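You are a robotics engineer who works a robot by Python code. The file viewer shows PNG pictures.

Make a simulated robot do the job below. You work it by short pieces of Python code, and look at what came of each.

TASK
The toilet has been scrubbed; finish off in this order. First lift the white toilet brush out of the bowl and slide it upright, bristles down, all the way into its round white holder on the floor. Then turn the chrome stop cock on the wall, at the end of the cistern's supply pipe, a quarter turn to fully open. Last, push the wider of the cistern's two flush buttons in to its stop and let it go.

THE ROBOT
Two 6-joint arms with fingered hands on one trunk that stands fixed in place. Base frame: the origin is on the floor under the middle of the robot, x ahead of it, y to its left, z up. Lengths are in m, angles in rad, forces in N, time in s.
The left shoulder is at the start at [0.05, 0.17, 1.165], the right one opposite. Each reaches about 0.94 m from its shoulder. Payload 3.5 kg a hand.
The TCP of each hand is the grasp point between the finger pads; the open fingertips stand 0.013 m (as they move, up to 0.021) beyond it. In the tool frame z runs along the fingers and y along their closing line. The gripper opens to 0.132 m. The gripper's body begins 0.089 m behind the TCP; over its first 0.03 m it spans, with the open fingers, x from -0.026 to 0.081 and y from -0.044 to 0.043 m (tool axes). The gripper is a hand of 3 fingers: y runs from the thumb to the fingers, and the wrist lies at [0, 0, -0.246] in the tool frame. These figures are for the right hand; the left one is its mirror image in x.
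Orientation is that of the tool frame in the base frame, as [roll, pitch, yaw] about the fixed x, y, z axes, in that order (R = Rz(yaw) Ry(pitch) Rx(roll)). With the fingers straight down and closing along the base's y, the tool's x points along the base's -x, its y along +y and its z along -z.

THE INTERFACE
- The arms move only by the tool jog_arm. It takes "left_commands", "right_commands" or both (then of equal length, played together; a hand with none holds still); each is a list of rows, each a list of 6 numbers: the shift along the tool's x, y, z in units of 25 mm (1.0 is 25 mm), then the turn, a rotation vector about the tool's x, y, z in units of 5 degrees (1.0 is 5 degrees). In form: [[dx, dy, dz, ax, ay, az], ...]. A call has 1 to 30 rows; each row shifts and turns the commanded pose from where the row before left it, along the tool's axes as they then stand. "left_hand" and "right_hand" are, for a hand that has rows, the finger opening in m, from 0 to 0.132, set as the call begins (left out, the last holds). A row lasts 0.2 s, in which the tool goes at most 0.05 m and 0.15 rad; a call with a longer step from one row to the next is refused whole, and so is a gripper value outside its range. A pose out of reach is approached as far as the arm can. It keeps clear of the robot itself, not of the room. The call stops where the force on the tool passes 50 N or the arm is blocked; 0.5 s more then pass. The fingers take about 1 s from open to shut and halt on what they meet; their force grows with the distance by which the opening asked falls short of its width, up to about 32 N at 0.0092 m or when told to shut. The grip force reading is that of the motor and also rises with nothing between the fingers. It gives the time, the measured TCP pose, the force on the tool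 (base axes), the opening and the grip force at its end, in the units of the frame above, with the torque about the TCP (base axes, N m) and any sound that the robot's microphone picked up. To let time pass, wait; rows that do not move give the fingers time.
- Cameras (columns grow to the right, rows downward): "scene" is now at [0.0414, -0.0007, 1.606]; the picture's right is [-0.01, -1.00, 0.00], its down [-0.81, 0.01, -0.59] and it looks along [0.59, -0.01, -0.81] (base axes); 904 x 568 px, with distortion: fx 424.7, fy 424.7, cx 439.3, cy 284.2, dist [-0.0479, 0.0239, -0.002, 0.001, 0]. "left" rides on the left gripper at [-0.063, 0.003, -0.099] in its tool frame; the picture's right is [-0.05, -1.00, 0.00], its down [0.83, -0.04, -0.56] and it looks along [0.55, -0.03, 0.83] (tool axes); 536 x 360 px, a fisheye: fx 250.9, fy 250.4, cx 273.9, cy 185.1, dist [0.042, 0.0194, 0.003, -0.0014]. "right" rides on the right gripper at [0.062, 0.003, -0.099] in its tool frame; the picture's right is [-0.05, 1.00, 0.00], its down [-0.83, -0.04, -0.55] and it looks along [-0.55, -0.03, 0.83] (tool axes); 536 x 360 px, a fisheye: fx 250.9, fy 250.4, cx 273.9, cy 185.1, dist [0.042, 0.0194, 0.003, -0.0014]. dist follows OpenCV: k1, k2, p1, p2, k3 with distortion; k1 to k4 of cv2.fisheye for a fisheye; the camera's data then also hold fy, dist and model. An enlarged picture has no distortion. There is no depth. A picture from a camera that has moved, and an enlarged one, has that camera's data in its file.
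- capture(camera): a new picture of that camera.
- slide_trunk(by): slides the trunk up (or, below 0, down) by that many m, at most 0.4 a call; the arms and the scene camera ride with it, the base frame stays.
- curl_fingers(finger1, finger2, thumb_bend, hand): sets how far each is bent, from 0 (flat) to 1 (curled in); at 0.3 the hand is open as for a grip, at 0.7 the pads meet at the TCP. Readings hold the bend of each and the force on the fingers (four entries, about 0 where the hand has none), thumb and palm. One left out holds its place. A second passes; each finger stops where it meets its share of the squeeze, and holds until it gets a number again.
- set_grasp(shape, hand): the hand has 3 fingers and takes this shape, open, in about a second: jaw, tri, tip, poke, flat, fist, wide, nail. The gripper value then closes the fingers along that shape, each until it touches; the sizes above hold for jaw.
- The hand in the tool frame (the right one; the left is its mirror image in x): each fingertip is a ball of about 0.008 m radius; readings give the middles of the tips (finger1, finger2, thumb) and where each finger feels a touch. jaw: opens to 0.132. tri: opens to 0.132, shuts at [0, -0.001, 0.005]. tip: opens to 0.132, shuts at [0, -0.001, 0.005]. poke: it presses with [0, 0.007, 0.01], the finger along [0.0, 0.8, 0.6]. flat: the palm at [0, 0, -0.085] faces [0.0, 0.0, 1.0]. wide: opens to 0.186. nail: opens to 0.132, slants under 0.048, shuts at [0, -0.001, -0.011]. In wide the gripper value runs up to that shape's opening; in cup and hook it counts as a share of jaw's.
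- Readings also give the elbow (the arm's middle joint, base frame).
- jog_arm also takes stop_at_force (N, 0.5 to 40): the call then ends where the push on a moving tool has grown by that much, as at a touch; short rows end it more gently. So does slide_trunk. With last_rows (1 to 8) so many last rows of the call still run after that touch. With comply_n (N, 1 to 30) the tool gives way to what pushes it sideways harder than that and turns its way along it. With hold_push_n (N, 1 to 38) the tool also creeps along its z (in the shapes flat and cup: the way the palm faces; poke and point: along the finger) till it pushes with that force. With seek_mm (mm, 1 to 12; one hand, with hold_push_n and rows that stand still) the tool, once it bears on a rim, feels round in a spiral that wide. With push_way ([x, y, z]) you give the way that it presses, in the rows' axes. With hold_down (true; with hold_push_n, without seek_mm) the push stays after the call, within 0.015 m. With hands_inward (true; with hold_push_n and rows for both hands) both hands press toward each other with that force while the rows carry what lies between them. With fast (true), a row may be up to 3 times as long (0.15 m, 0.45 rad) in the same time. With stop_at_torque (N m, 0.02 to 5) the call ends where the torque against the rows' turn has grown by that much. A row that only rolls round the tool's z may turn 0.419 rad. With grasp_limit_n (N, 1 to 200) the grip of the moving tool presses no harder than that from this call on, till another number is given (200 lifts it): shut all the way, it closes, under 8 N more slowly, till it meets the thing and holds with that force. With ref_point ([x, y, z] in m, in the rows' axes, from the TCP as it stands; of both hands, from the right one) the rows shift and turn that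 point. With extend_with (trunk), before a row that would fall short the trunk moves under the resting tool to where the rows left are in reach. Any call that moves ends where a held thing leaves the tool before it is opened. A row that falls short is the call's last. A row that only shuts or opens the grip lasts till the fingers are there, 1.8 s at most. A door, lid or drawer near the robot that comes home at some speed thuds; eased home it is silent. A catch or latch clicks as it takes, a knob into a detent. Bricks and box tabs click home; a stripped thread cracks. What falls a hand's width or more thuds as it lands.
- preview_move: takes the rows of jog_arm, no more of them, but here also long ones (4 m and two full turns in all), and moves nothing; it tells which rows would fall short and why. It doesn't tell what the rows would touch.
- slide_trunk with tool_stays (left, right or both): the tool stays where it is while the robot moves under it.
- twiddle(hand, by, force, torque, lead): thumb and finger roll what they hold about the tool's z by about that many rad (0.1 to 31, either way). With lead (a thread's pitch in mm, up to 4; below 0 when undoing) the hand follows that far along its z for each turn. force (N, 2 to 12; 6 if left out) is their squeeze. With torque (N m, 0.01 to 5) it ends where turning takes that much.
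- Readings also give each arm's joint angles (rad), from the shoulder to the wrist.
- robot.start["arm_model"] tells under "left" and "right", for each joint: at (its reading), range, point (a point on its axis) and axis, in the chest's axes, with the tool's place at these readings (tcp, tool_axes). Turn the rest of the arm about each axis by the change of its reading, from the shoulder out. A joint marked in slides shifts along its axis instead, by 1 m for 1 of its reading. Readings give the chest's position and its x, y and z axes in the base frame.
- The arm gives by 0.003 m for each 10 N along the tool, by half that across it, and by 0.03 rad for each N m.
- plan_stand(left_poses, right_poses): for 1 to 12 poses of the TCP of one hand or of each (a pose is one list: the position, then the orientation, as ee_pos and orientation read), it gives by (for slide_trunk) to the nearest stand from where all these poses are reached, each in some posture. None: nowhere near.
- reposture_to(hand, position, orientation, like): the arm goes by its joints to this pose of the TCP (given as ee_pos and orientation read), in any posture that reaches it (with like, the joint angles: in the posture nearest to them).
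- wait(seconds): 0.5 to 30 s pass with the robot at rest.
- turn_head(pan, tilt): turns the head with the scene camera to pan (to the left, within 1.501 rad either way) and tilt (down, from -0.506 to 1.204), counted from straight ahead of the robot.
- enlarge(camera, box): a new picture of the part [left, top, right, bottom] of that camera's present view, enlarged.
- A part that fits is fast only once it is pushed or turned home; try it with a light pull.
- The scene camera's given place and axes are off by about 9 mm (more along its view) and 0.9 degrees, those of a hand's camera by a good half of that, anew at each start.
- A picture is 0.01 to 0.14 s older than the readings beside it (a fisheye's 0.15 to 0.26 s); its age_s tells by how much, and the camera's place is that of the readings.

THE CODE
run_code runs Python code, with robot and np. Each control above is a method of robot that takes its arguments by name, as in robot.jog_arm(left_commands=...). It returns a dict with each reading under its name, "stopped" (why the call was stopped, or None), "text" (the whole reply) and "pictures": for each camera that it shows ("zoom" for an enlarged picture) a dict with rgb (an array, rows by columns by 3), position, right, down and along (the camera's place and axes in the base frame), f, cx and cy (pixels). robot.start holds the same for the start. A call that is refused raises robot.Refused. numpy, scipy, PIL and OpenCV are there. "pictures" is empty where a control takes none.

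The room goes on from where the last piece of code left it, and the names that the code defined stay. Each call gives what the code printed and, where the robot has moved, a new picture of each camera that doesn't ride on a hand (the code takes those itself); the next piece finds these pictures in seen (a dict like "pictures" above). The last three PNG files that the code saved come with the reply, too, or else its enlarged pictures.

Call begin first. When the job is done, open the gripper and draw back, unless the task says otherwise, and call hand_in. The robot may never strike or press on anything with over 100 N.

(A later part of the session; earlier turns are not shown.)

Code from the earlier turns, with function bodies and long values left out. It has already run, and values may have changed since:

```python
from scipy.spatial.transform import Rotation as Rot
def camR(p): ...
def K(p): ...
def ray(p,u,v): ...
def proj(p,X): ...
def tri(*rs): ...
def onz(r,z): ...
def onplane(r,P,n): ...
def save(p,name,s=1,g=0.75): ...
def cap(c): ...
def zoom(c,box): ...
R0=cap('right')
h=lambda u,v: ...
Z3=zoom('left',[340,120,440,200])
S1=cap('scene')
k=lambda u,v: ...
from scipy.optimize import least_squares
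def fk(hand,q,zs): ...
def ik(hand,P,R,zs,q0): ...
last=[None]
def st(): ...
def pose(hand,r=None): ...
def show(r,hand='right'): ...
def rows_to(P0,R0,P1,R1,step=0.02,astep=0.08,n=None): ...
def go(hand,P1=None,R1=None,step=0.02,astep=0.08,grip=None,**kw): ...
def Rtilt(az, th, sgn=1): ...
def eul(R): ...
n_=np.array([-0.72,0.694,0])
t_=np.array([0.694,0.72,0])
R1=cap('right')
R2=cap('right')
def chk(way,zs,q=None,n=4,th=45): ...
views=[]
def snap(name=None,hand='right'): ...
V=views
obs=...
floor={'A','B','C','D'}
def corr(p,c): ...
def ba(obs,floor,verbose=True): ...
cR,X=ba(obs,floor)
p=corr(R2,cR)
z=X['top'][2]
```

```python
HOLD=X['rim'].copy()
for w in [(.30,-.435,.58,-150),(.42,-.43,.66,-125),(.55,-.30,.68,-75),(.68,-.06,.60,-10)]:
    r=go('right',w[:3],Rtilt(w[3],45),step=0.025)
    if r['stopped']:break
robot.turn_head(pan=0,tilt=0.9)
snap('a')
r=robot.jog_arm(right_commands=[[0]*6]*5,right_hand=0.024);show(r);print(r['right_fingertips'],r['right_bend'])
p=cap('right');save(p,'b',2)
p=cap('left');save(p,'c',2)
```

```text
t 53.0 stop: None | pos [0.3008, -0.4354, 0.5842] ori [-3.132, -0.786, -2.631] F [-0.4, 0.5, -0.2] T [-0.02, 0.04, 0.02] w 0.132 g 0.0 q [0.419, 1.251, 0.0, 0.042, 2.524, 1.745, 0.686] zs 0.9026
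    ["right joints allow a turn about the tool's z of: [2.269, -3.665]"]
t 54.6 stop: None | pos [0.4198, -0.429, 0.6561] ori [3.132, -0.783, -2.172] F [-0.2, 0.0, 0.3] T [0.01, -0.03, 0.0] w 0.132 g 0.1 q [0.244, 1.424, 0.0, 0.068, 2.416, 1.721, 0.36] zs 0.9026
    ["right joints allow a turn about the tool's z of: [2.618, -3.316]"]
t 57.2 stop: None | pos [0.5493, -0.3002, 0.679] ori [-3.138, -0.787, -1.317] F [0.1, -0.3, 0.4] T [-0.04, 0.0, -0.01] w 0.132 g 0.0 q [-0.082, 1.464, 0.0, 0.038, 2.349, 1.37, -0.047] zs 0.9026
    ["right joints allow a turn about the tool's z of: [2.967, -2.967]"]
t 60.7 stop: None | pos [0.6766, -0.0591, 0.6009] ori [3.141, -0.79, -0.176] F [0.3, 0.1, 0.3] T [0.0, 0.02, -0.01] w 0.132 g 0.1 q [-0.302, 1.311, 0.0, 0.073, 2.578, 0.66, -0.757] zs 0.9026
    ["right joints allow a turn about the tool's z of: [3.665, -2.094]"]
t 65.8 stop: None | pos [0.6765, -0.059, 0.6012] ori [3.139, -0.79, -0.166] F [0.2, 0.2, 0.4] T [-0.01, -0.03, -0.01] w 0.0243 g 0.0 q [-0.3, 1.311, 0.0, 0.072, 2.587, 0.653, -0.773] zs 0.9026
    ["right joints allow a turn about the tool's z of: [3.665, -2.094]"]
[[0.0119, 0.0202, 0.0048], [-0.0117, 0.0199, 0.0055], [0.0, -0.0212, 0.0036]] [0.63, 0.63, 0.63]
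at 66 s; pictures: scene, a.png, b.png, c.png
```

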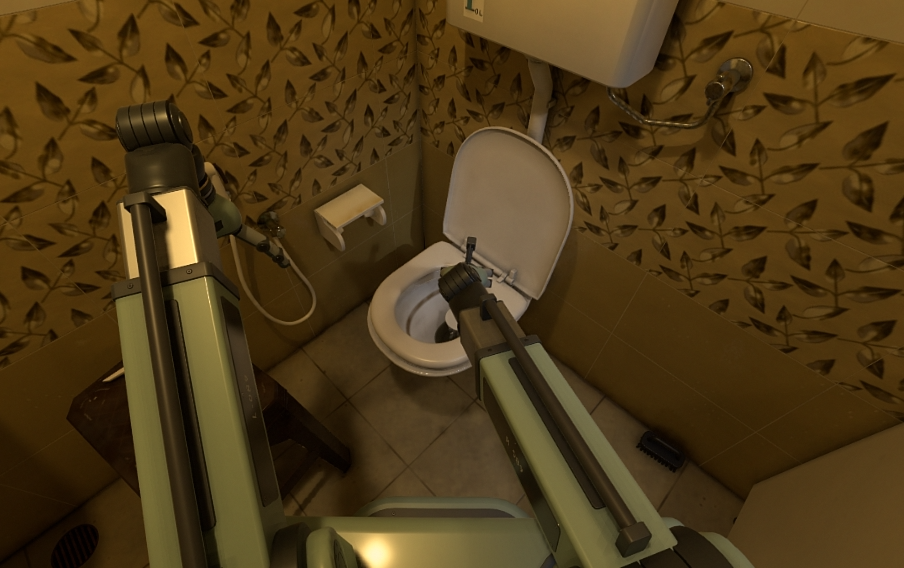

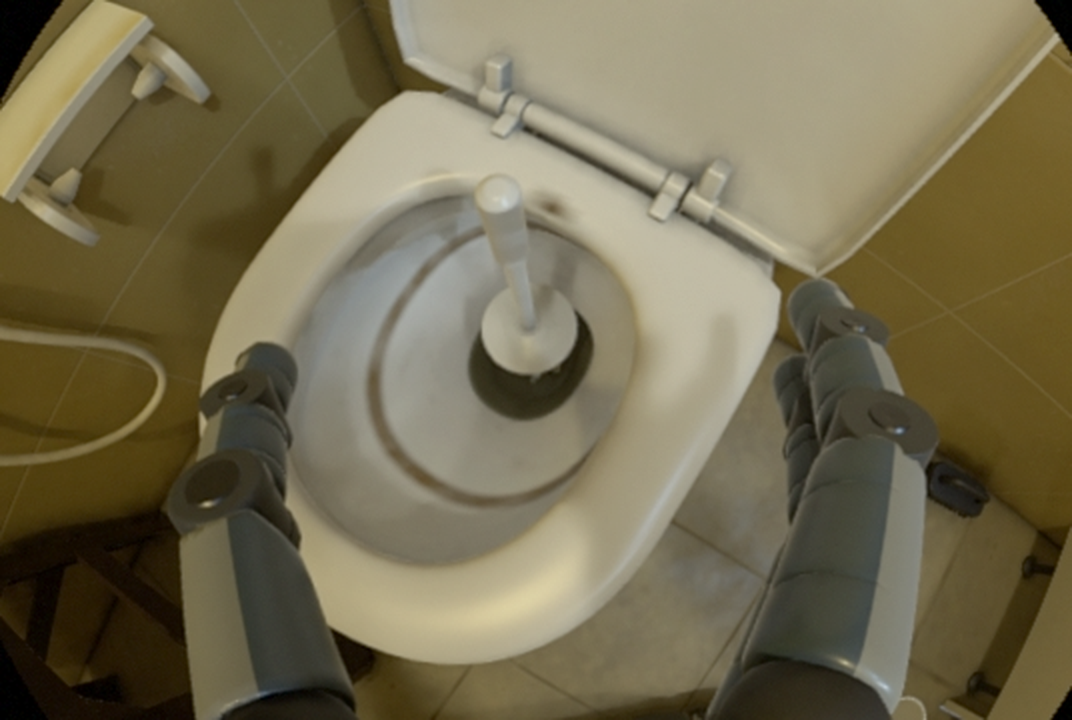

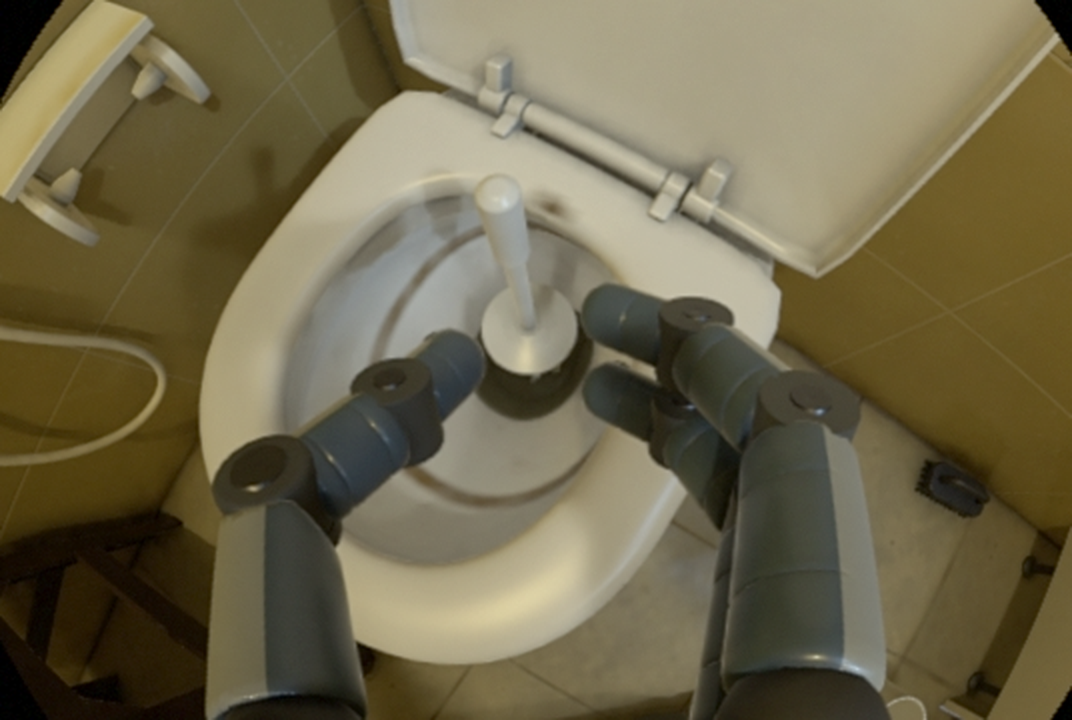

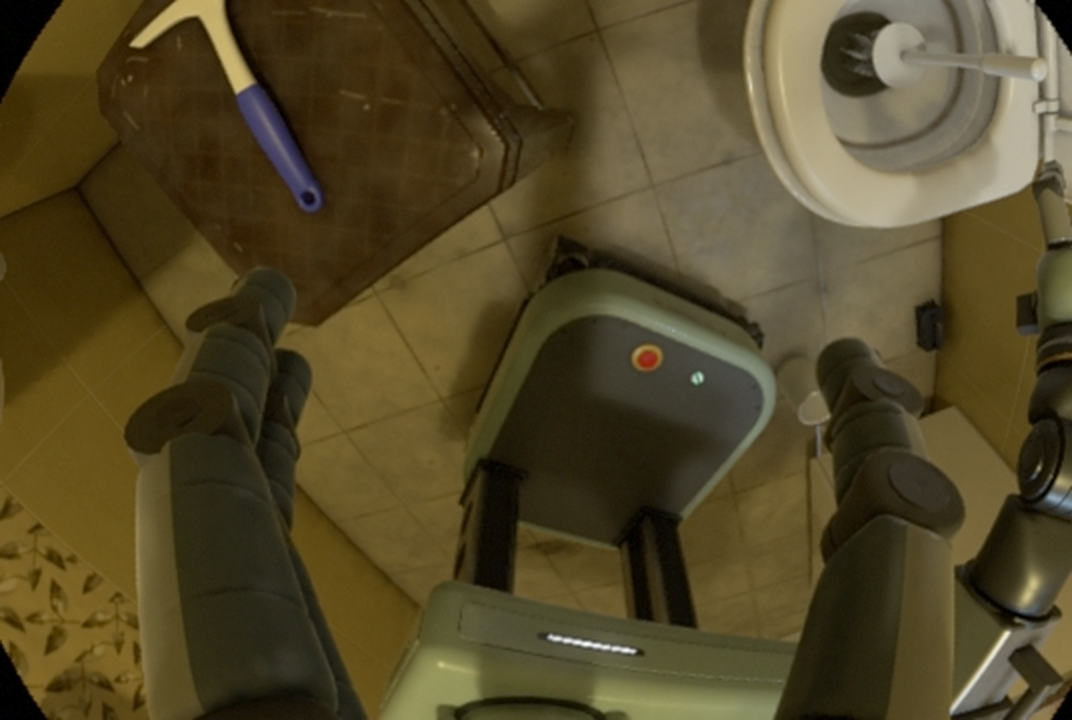

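```python
p9=views[9]
obs['top'].append((p9,498,197));obs['disc'].append((p9,529,329));obs['spot'].append((p9,553,207))
cR,X=ba(obs,floor)
Rg=Rtilt(-10,45);hd=np.array([np.cos(np.radians(-10)),np.sin(np.radians(-10)),0])
G=np.r_[X['top'][:2],0.465]
r=go('right',G-0.06*hd+[0,0,0.04],Rg,step=0.015,grip=0.08)
snap('a')
r=go('right',G-0.04*hd,Rg,step=0.01)
snap('b')
```

```text
c [-0.0052  0.0064  0.003   0.0026 -0.0037 -0.0007] sd [0.0023 0.0022 0.0023 0.0013 0.0013 0.0016]
A [ 0.2045 -0.5348 -0.    ] [[-0.0, -0.6], [0.1, -0.1], [0.3, 0.8], [-0.3, -0.5], [0.6, 0.4], [-0.3, -0.2]]
B [-0.0064 -0.324  -0.    ] [[-0.2, 0.1], [0.5, 1.1], [-0.6, -0.9], [0.5, -0.4], [-0.4, 0.2]]
C [ 0.4161 -0.3238  0.    ] [[0.3, 0.6], [-0.1, 0.4], [0.1, -0.2], [-0.7, -1.0], [0.5, -0.4], [-0.4, 0.7], [-0.4, 0.3]]
D [-0.2175 -0.5344 -0.    ] [[-0.2, 0.1], [0.6, 0.6], [0.0, 0.2], [-0.4, -0.2], [0.4, -0.6], [-0.8, 0.0]]
rim [ 0.1853 -0.4295  0.1253] [[0.5, 0.0], [0.3, -0.1], [-0.3, 0.5], [-1.0, -0.2], [0.4, -0.2], [-0.1, 0.5]]
top [ 0.7931 -0.0575  0.4931] [[0.5, -0.1], [-0.1, -0.1], [-0.5, -0.4], [0.3, 0.2]]
disc [ 0.7933 -0.0567  0.246 ] [[0.5, 0.1], [0.2, -0.2], [0.2, -0.4], [0.2, 0.2]]
spot [ 0.8301 -0.0913  0.4074] [[0.0, -0.1], [-0.4, 0.2], [0.3, 0.5], [-0.4, -0.3]]
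t 67.9 stop: None | pos [0.7334, -0.0481, 0.5065] ori [-3.133, -0.778, -0.181] F [-1.2, -0.3, -0.1] T [0.01, 0.01, 0.0] w 0.0791 g 0.2 q [-0.286, 1.182, 0.0, 0.159, 2.505, 0.55, -0.663] zs 0.9027
    ["right joints allow a turn about the tool's z of: [3.665, -2.269]"]
t 69.8 stop: None | pos [0.7533, -0.0513, 0.4644] ori [3.142, -0.791, -0.176] F [0.0, 0.7, 0.4] T [-0.02, 0.0, 0.04] w 0.0791 g 0.1 q [-0.272, 1.126, 0.0, 0.192, 2.431, 0.496, -0.595] zs 0.9027
    ["right joints allow a turn about the tool's z of: [3.491, -2.443]"]
at 70 s; pictures: scene, a.png, b.png
```

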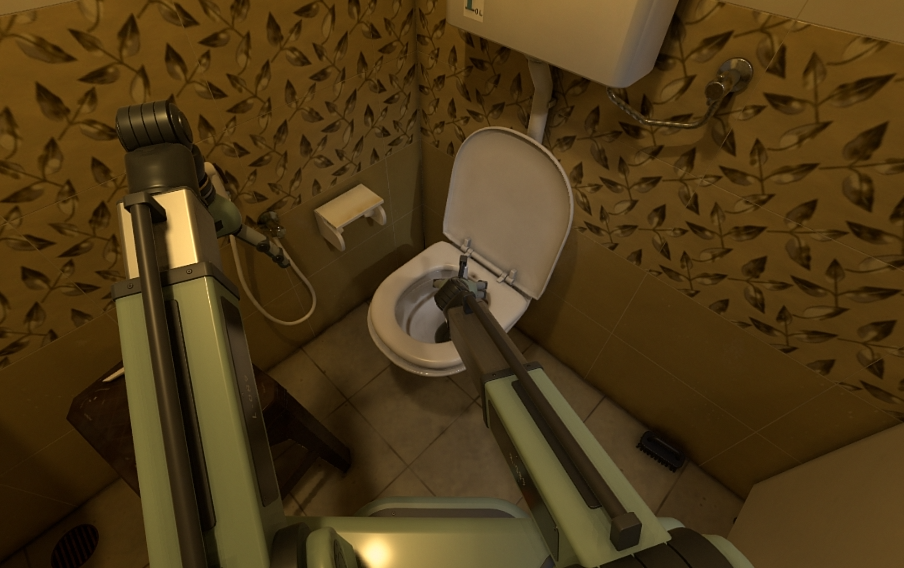

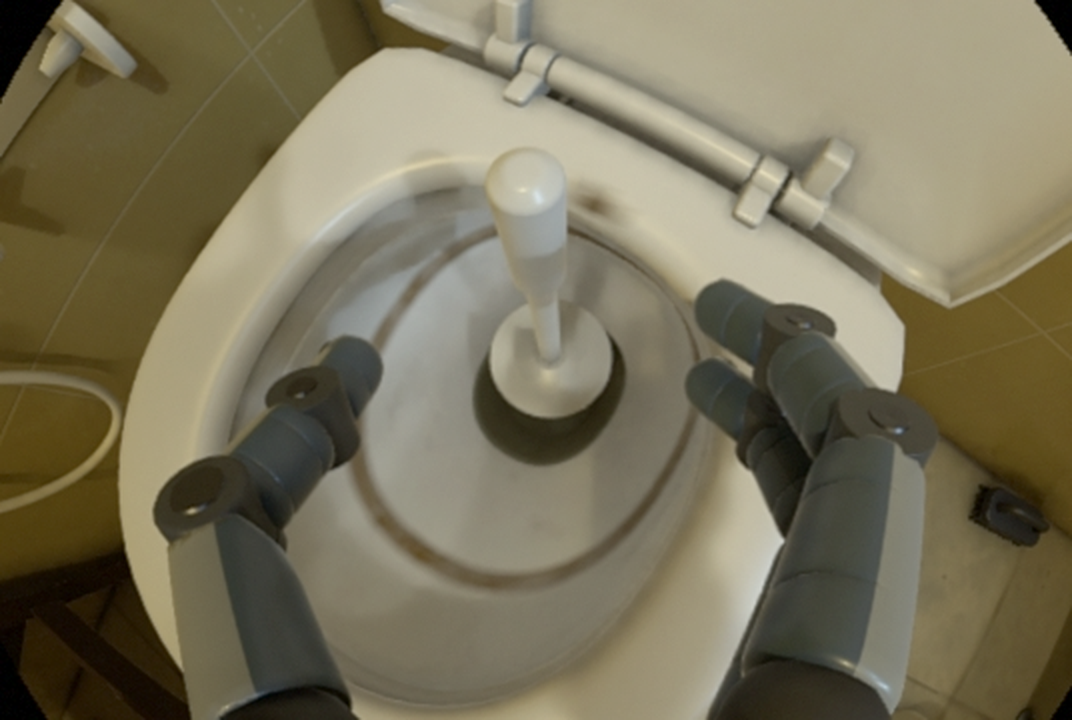

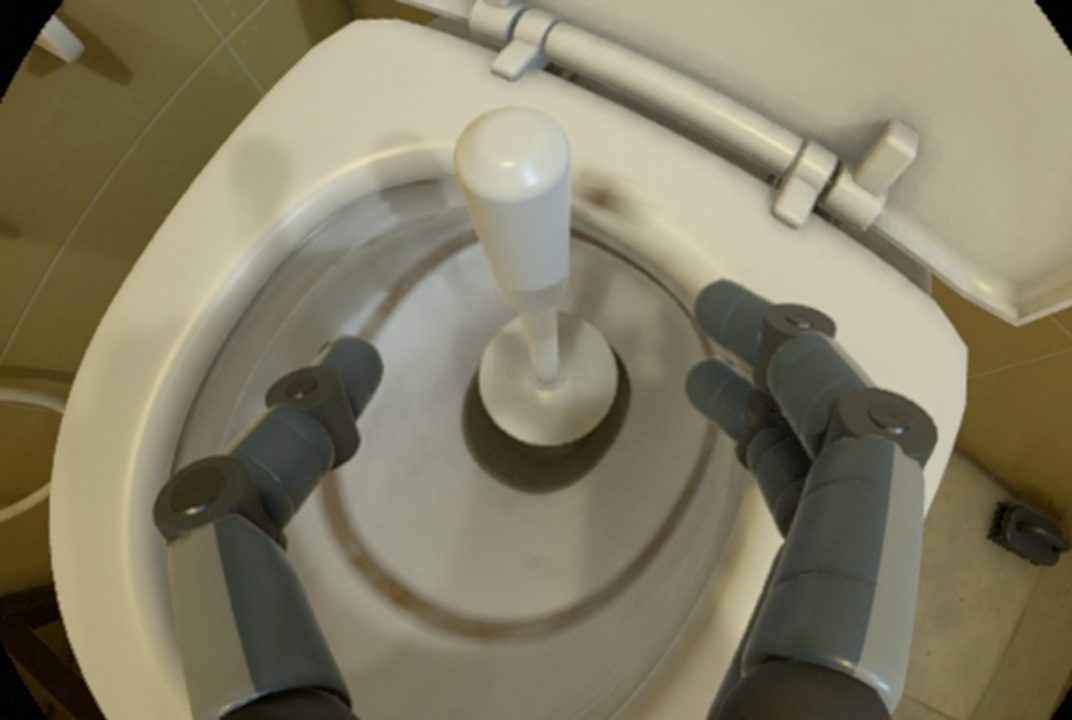

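```python
obs['top']+= [(views[10],526,187),(views[11],513,160)]
obs['disc']+= [(views[10],551,358),(views[11],548,377)]
obs['spot']+= [(views[10],594,204),(views[11],601,197)]
cR,X=ba(obs,floor)
p=corr(views[11],cR);P,R=p['tcp']
tips=np.array(last[0]['right_fingertips'])
print(tips, proj(p,P+tips@R.T)*2+.5, proj(views[11],P+tips@R.T)*2+.5)
print(proj(p,P+np.array([[0.0119, 0.0202, 0.0048], [-0.0117, 0.0199, 0.0055], [0.0, -0.0212, 0.0036]])@R.T)*2+.5)
z=X['top'][2];print('top dia',np.linalg.norm(onz(ray(p,*h(455,162)),z)-onz(ray(p,*h(571,158)),z)))
z=X['disc'][2];print('disc dia',np.linalg.norm(onz(ray(p,*h(479,377)),z)-onz(ray(p,*h(618,377)),z)))
```

```text
c [-0.0068  0.0092  0.0031  0.0008 -0.0047 -0.0005] sd [0.0019 0.0019 0.0024 0.0011 0.001  0.0015]
A [ 0.2043 -0.5348 -0.    ] [[-0.1, -0.7], [0.0, -0.2], [0.2, 0.7], [-0.2, -0.5], [0.8, 0.5], [-0.2, -0.2]]
B [-0.0065 -0.324  -0.    ] [[-0.4, 0.0], [0.5, 1.0], [-0.5, -0.9], [0.7, -0.3], [-0.3, 0.2]]
C [ 0.4163 -0.3239  0.    ] [[0.1, 0.6], [-0.2, 0.3], [0.1, -0.2], [-0.6, -0.9], [0.7, -0.3], [-0.2, 0.8], [-0.6, 0.0]]
D [-0.2171 -0.5341 -0.    ] [[-0.5, 0.2], [0.5, 0.6], [-0.0, 0.2], [-0.4, -0.3], [0.5, -0.6], [-0.7, 0.0]]
rim [ 0.1848 -0.43    0.1239] [[0.3, -0.1], [0.1, -0.2], [-0.4, 0.4], [-0.9, -0.2], [0.6, -0.1], [0.1, 0.5]]
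top [ 0.7955 -0.057   0.4902] [[0.5, 0.4], [-0.2, -0.1], [-0.4, -0.7], [0.7, 0.3], [0.9, 0.8], [-0.6, -0.3]]
disc [ 0.7931 -0.0569  0.2477] [[0.3, -0.0], [0.1, -0.0], [0.2, -0.5], [0.5, 0.2], [0.3, 0.4], [-0.7, -0.3]]
spot [ 0.8295 -0.091   0.4077] [[0.0, -0.4], [-0.3, 0.1], [0.4, 0.9], [0.0, 0.3], [0.4, 0.2], [-0.8, -1.2]]
[[ 0.0123  0.0479  0.0051]
 [-0.0122  0.0486  0.0047]
 [ 0.0006 -0.0486  0.004 ]] [[731.2212 312.3499]
 [720.7218 394.9767]
 [344.7612 375.1748]] [[739.4567 296.49  ]
 [729.0624 381.1264]
 [351.7344 359.3678]]
[[617.7972 318.6441]
 [613.9371 397.7808]
 [447.9839 372.6926]]
top dia 0.02495651848382823
disc dia 0.09437354420670953
at 70 s; pictures: none, as the robot has not moved
```

```python
G=np.array([0.7948,-0.057,0.460])
Pg=G-0.0045*Rg[:,2]
r=go('right',Pg,Rg,step=0.006,grip=0.05,stop_at_force=4)
p=snap('a');P,R=p['tcp']
print('axis pt in tool',R.T@(G-P), 'pred top px',proj(corr(p,cR),X['top'])*2+.5)
```

```text
t 72.3 stop: None | pos [0.7919, -0.0559, 0.4633] ori [3.137, -0.779, -0.174] F [-0.1, 0.8, -0.1] T [0.0, 0.0, 0.01] w 0.0499 g 0.0 q [-0.248, 1.15, 0.0, 0.225, 2.496, 0.508, -0.679] zs 0.9026
    ["right joints allow a turn about the tool's z of: [3.665, -2.269]"]
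axis pt in tool [-0.0002  0.0007  0.0046] pred top px [[531.7247 326.0904]]
at 73 s; pictures: scene, a.png
```

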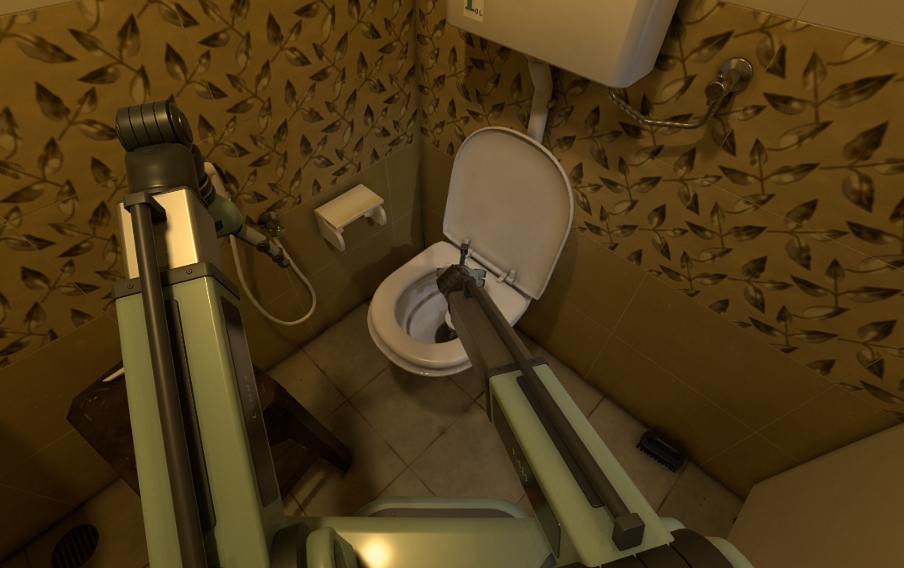

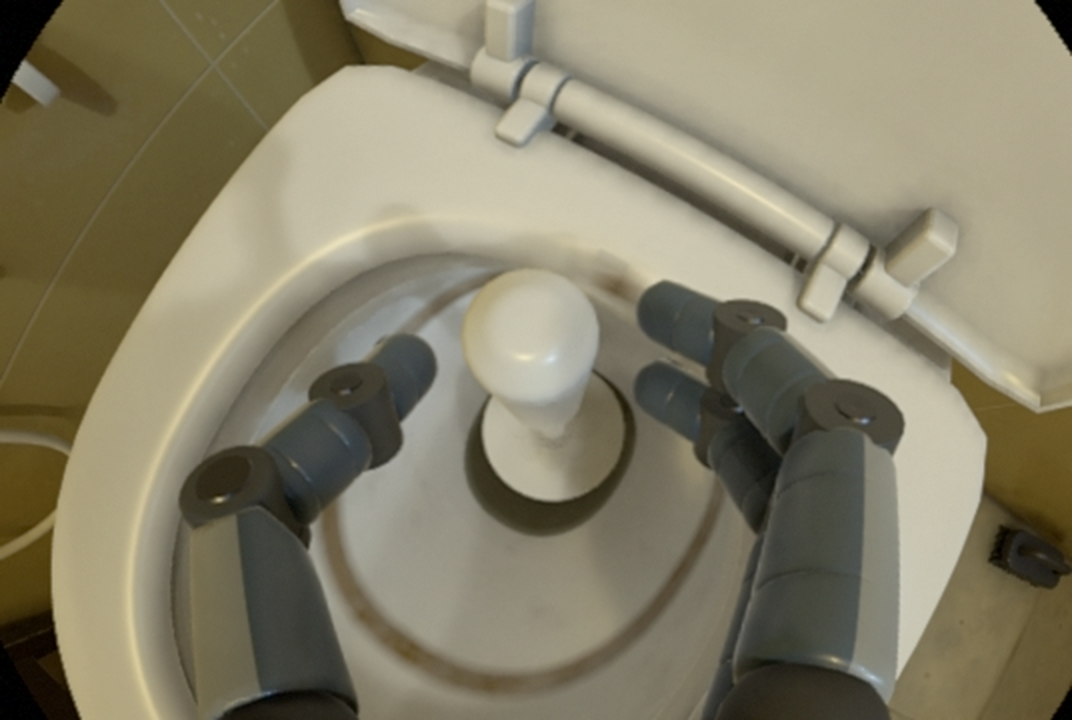

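```python
P,R=pose('right')
r=go('right',P-0.0015*hd,R)
r=robot.jog_arm(right_commands=[[0]*6]*6,right_hand=0.0,grasp_limit_n=6);show(r);print(r['right_fingertips'],r['right_finger forces'])
snap('a')
r=robot.jog_arm(right_commands=[[0]*6]*4,right_hand=0.0,grasp_limit_n=20);show(r);print(r['right_fingertips'],r['right_finger forces'])
snap('b')
```

```text
t 73.1 stop: None | pos [0.7917, -0.0558, 0.4635] ori [3.137, -0.781, -0.176] F [1.0, -0.1, 0.0] T [0.0, -0.01, 0.01] w 0.0499 g 0.1 q [-0.248, 1.15, 0.0, 0.225, 2.496, 0.506, -0.679] zs 0.9026
    ["right joints allow a turn about the tool's z of: [3.665, -2.269]"]
t 75.5 stop: None | pos [0.7907, -0.0558, 0.4622] ori [3.137, -0.781, -0.174] F [-0.7, 0.3, 0.4] T [-0.01, 0.02, 0.01] w 0.0178 g 4.1 q [-0.25, 1.15, 0.0, 0.225, 2.494, 0.508, -0.677] zs 0.9026
    ["right joints allow a turn about the tool's z of: [3.665, -2.269]"]
[[0.0114, 0.016, 0.0051], [-0.0123, 0.0185, 0.0058], [0.0001, -0.0175, 0.0044]] [1.5, 2.9, 0.1, 0.0, 4.4, 0.1]
t 76.9 stop: None | pos [0.7906, -0.0558, 0.4621] ori [3.136, -0.778, -0.174] F [-0.9, 0.3, -0.5] T [-0.03, 0.03, 0.0] w 0.0167 g 14.1 q [-0.25, 1.15, 0.0, 0.225, 2.496, 0.508, -0.679] zs 0.9026
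    ["right joints allow a turn about the tool's z of: [3.665, -2.269]"]
[[0.0124, 0.015, 0.0047], [-0.0124, 0.0179, 0.0054], [0.0001, -0.0175, 0.0044]] [5.0, 7.7, 0.0, 0.0, 12.5, 0.0]
at 77 s; pictures: scene, a.png, b.png
```

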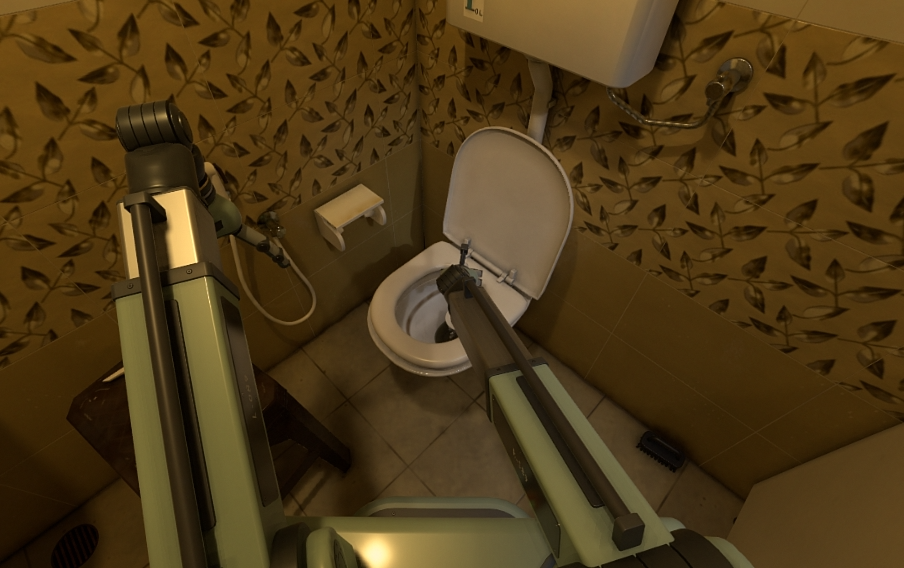

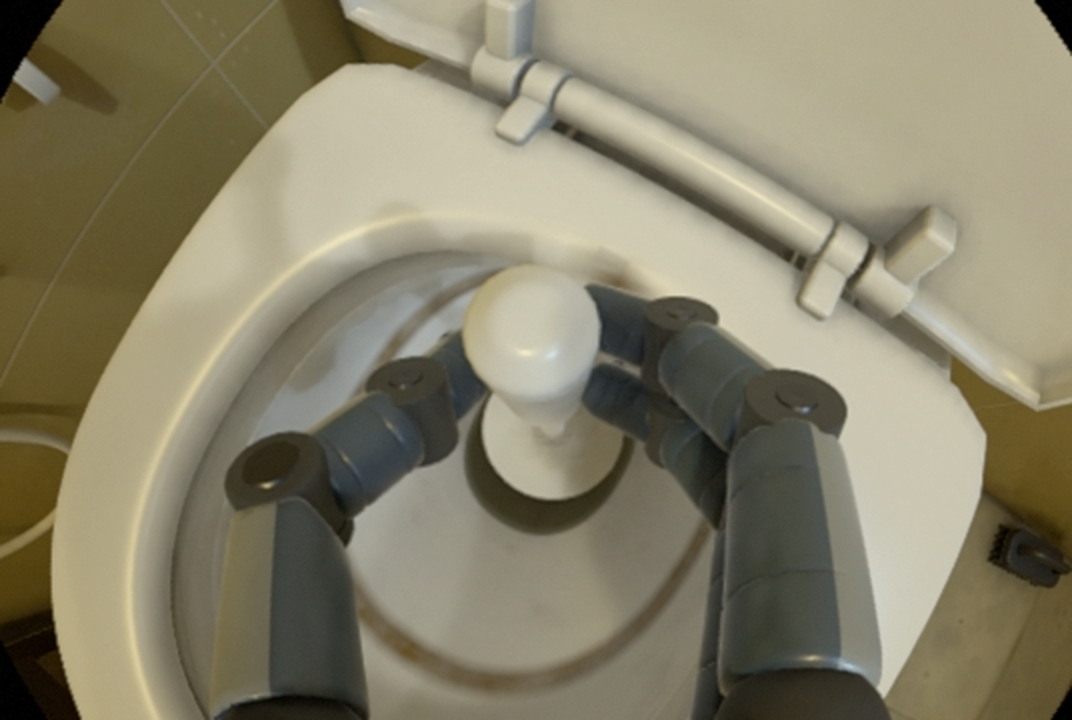

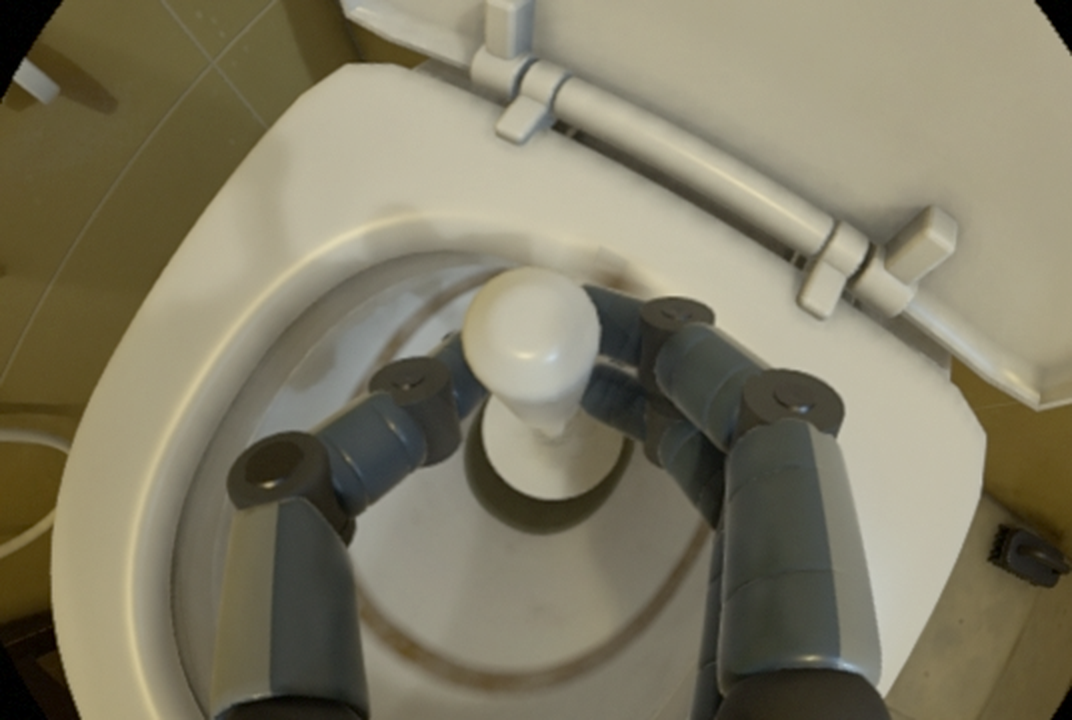

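```python
p=corr(views[9],cR)
edge=[(450,197),(400,210),(340,265),(300,335),(287,420),(310,490),(370,548),(440,565),(510,540),(575,475),(620,400),(636,330),(615,270),(570,232),(520,208)]
E=np.array([onz(ray(p,*h(*e)),0.395) for e in edge]);
print(np.c_[(E-G)@n_,(E-G)@t_].round(3))
wat=[(470,365),(490,405),(530,419),(575,392),(594,345)]
for z in (0.15,0.19):
    Wt=np.array([onz(ray(p,*h(*e)),z) for e in wat]);print(np.c_[(Wt-G)@n_,(Wt-G)@t_].round(3))
F0=np.array(robot.wait(seconds=2)['right_wrist_force']);print(F0)
P,R=pose('right')
r=go('right',P+[0,0,0.025],R,step=0.004,stop_at_force=8)
r=robot.wait(seconds=2);show(r);print(r['right_fingertips'],r['right_finger forces'])
snap('a');p=zoom('left',[380,0,536,105]);save(p,'b')
```

```text
[[-0.024  0.075]
 [ 0.003  0.103]
 [ 0.062  0.117]
 [ 0.121  0.111]
 [ 0.177  0.082]
 [ 0.206  0.038]
 [ 0.213 -0.02 ]
 [ 0.195 -0.065]
 [ 0.155 -0.094]
 [ 0.098 -0.107]
 [ 0.041 -0.107]
 [-0.005 -0.092]
 [-0.035 -0.059]
 [-0.044 -0.017]
 [-0.042  0.024]]
[[ 0.054  0.056]
 [ 0.081  0.01 ]
 [ 0.07  -0.038]
 [ 0.017 -0.065]
 [-0.042 -0.055]]
[[ 0.057  0.045]
 [ 0.082  0.002]
 [ 0.072 -0.042]
 [ 0.023 -0.067]
 [-0.032 -0.058]]
[0.2 0.  0.1]
t 81.3 stop: None | pos [0.7911, -0.0557, 0.4873] ori [3.137, -0.78, -0.175] F [0.1, -0.1, -0.1] T [0.0, 0.04, -0.01] w 0.0168 g 19.8 q [-0.25, 1.185, 0.0, 0.216, 2.531, 0.536, -0.719] zs 0.9026
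    ["right joints allow a turn about the tool's z of: [3.665, -2.269]"]
t 83.3 stop: None | pos [0.7914, -0.0554, 0.4875] ori [3.137, -0.78, -0.175] F [-0.3, 0.0, -2.1] T [0.0, 0.02, 0.0] w 0.0168 g 20.0 q [-0.25, 1.185, 0.0, 0.215, 2.529, 0.536, -0.717] zs 0.9026
[[0.0116, 0.0134, 0.0041], [-0.0124, 0.0179, 0.0054], [0.0, -0.0157, 0.0041]] [6.9, 11.5, 0.0, 0.0, 18.9, 0.0]
at 84 s; pictures: scene, a.png, b.png
```

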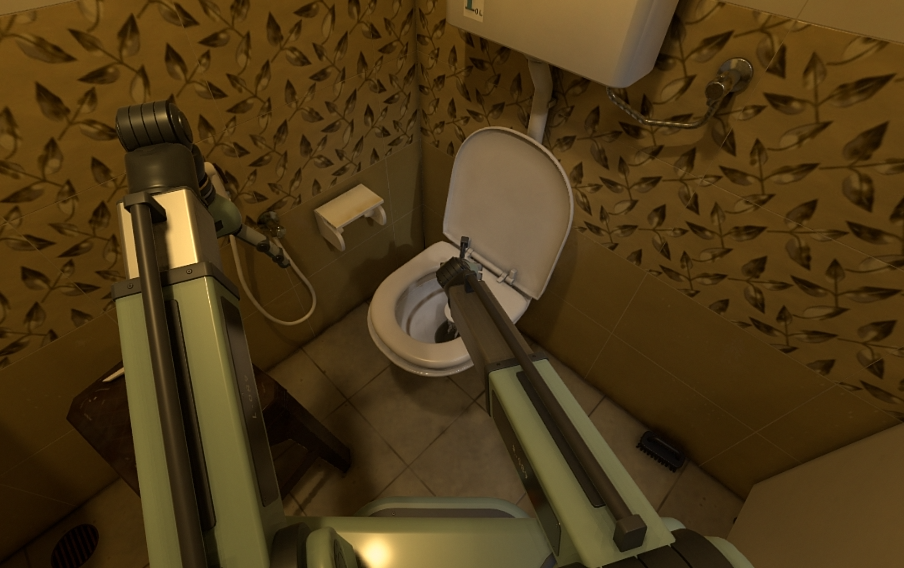

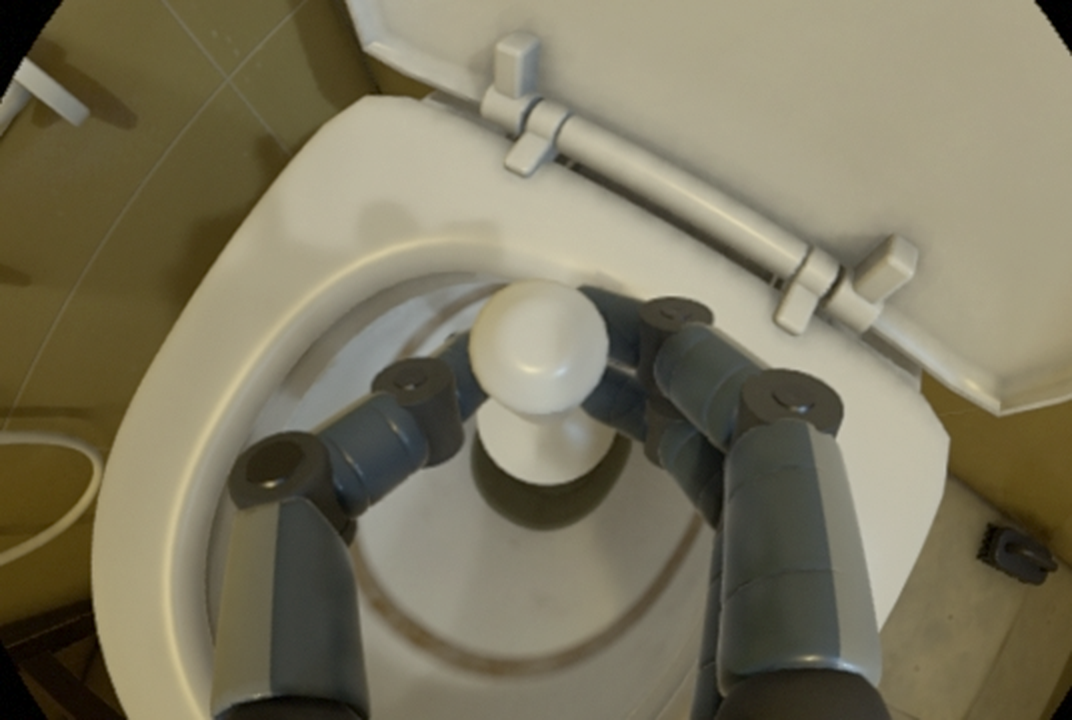

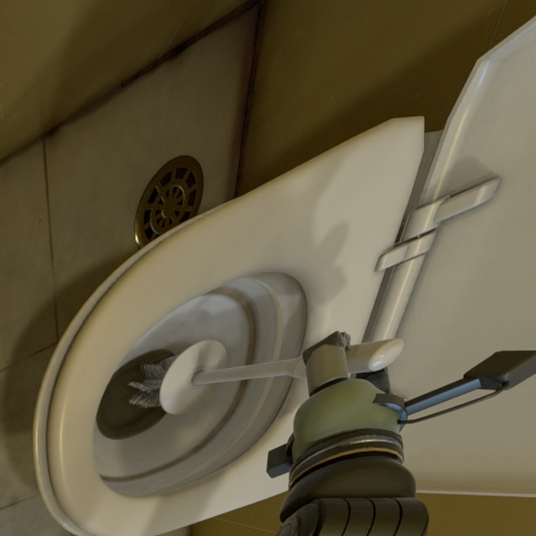

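```python
za=zoom('right',[210,125,330,255]);save(za,'a',g=1.3)
r=robot.wait(seconds=5);show(r);print(r['right_fingertips'],r['right_finger forces'])
zb=zoom('right',[210,125,330,255]);save(zb,'b',g=1.3)
```

```text
t 88.8 stop: None | pos [0.7914, -0.0554, 0.4875] ori [3.137, -0.78, -0.175] F [0.2, 0.3, -1.8] T [-0.02, 0.03, 0.04] w 0.0173 g 20.0 q [-0.25, 1.185, 0.0, 0.215, 2.529, 0.536, -0.717] zs 0.9026
[[0.0116, 0.0134, 0.0041], [-0.0124, 0.0179, 0.0054], [0.0, -0.0157, 0.0041]] [6.8, 11.9, 0.1, 0.0, 18.9, 0.1]
at 89 s; pictures: scene, a.png, b.png
```

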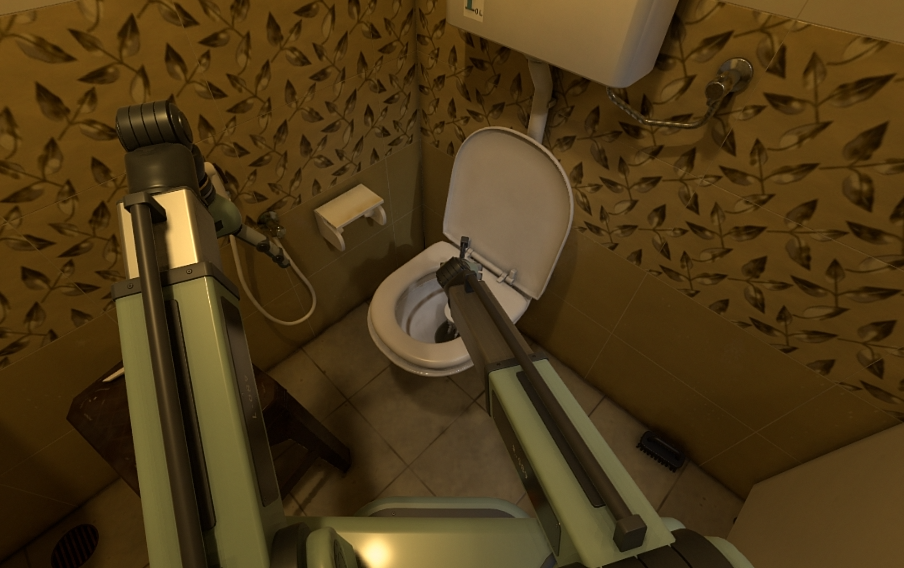

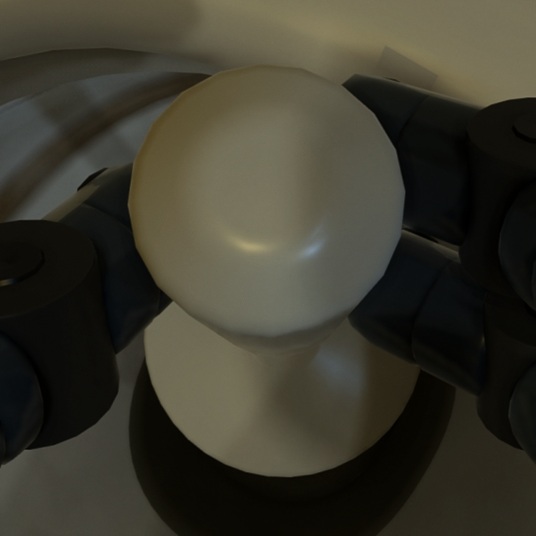

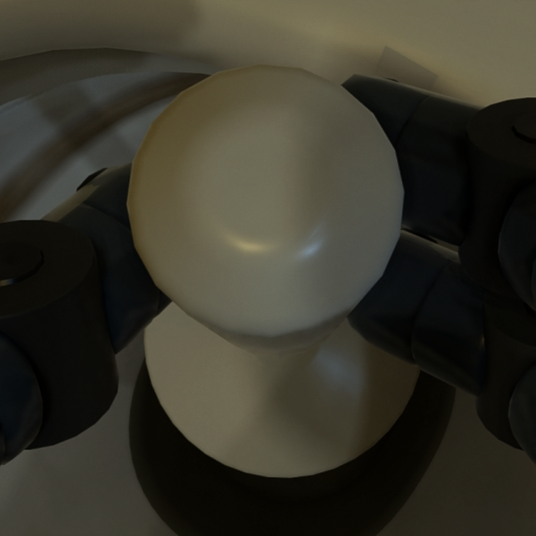

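```python
P,R=pose('right')
for d in [(0.015,0.03),(0.05,0.07),(0.07,0.15)]:
    r=go('right',P+d[0]*n_+[0,0,d[1]],R,step=0.005,stop_at_force=6)
    if r['stopped']:break
r=robot.wait(seconds=12);show(r);print(r['right_fingertips'],r['right_finger forces'])
snap('a');p=zoom('left',[380,0,536,105]);save(p,'b')
```

```text
t 90.8 stop: None | pos [0.7795, -0.0452, 0.5176] ori [3.137, -0.78, -0.174] F [0.3, -0.1, -1.8] T [-0.01, 0.02, 0.02] w 0.0173 g 20.6 q [-0.271, 1.225, 0.0, 0.197, 2.548, 0.579, -0.73] zs 0.9026
    ["right joints allow a turn about the tool's z of: [3.665, -2.269]"]
t 93.4 stop: None | pos [0.7549, -0.0196, 0.5562] ori [3.137, -0.78, -0.174] F [0.2, -0.4, -1.5] T [0.0, 0.01, -0.02] w 0.0167 g 19.7 q [-0.326, 1.278, 0.0, 0.169, 2.546, 0.653, -0.707] zs 0.9026
    ["right joints allow a turn about the tool's z of: [3.665, -2.269]"]
t 97.3 stop: None | pos [0.7393, -0.0079, 0.6379] ori [3.137, -0.78, -0.175] F [0.5, -1.4, -2.1] T [0.01, 0.02, 0.0] w 0.0163 g 20.1 q [-0.356, 1.414, 0.0, 0.141, 2.608, 0.784, -0.778] zs 0.9026
    ["right joints allow a turn about the tool's z of: [3.665, -2.094]"]
t 109.3 stop: None | pos [0.7392, -0.0078, 0.6377] ori [3.137, -0.78, -0.174] F [-0.1, -0.3, -1.1] T [-0.02, -0.02, 0.01] w 0.0163 g 19.8 q [-0.356, 1.412, 0.0, 0.141, 2.608, 0.784, -0.778] zs 0.9026
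[[0.012, 0.0144, 0.0056], [-0.0124, 0.0179, 0.0054], [0.0, -0.0157, 0.0041]] [6.4, 11.1, 0.1, 0.0, 17.6, 0.0]
at 110 s; pictures: scene, a.png, b.png
```

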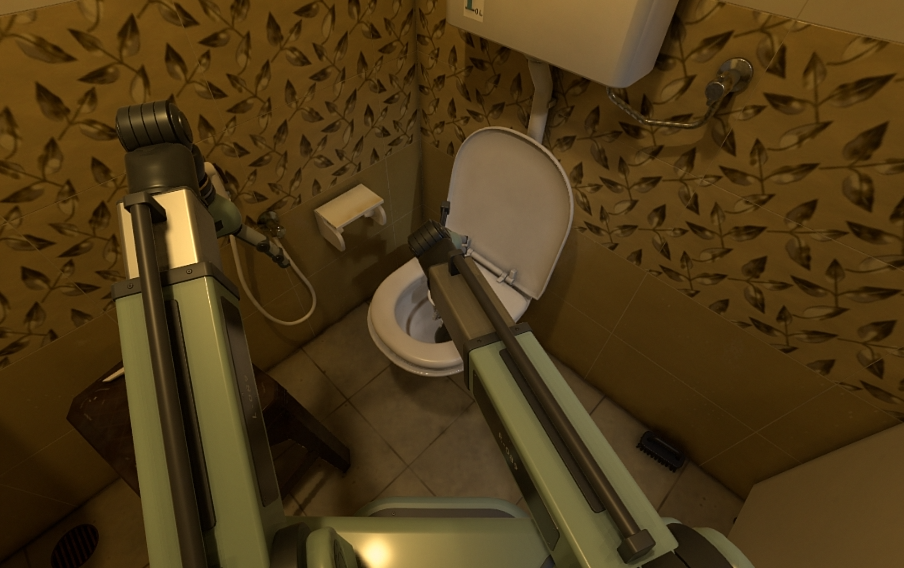

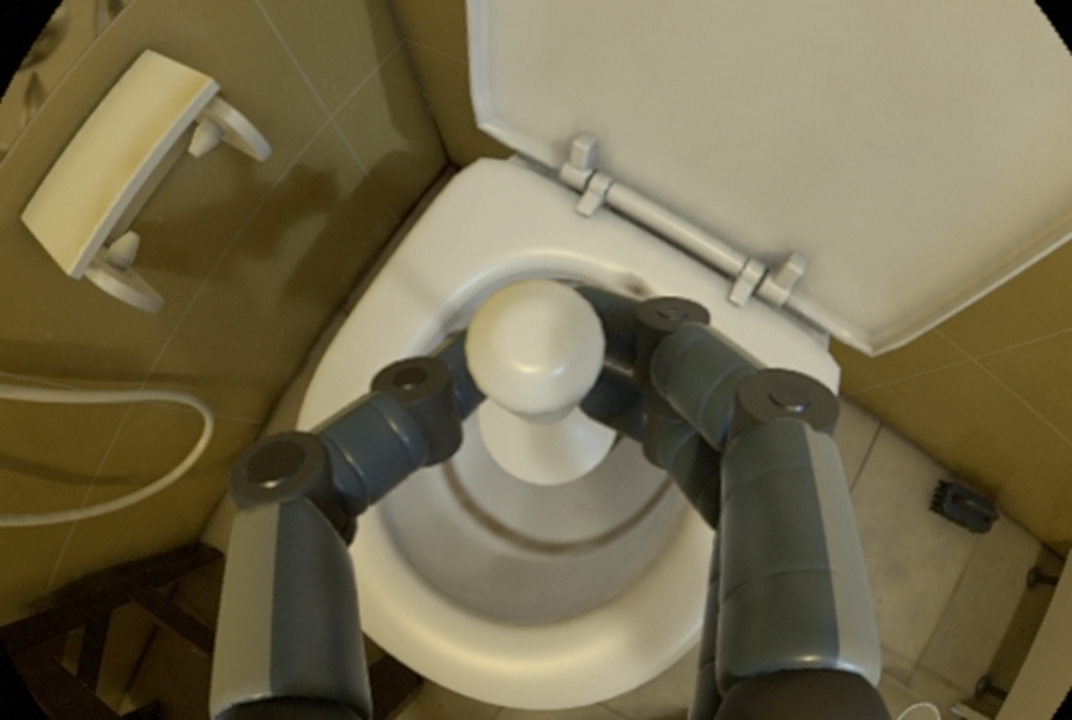

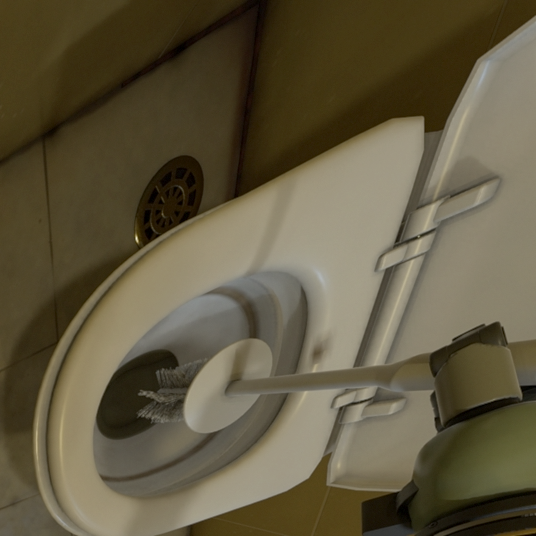

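```python
P,R=pose('right')
r=go('right',[P[0],P[1],0.83],R,step=0.012)
r=robot.wait(seconds=3);show(r)
pR=snap('a');pL=cap('left');save(pL,'b',2)
P,R=pose('right')
u,v=proj(pL,P+[0,0,-0.25])[0];print(u,v)
zL=zoom('left',[u-60,max(0,v-60),min(536,u+60),v+60]);save(zL,'c')
```

```text
t 113.8 stop: None | pos [0.7409, -0.0061, 0.8326] ori [3.137, -0.78, -0.175] F [0.5, 0.4, -1.5] T [0.01, 0.01, 0.02] w 0.0163 g 20.3 q [-0.358, 1.759, 0.0, 0.145, 2.724, 1.093, -0.974] zs 0.9026
    ["right joints allow a turn about the tool's z of: [3.84, -1.92]"]
t 116.8 stop: None | pos [0.7408, -0.0061, 0.8324] ori [3.137, -0.78, -0.175] F [0.3, 0.4, -1.8] T [0.02, 0.01, 0.04] w 0.0163 g 19.9 q [-0.358, 1.759, 0.0, 0.145, 2.724, 1.093, -0.972] zs 0.9026
520.955654489821 42.88116811457962
at 117 s; pictures: scene, a.png, b.png, c.png
```

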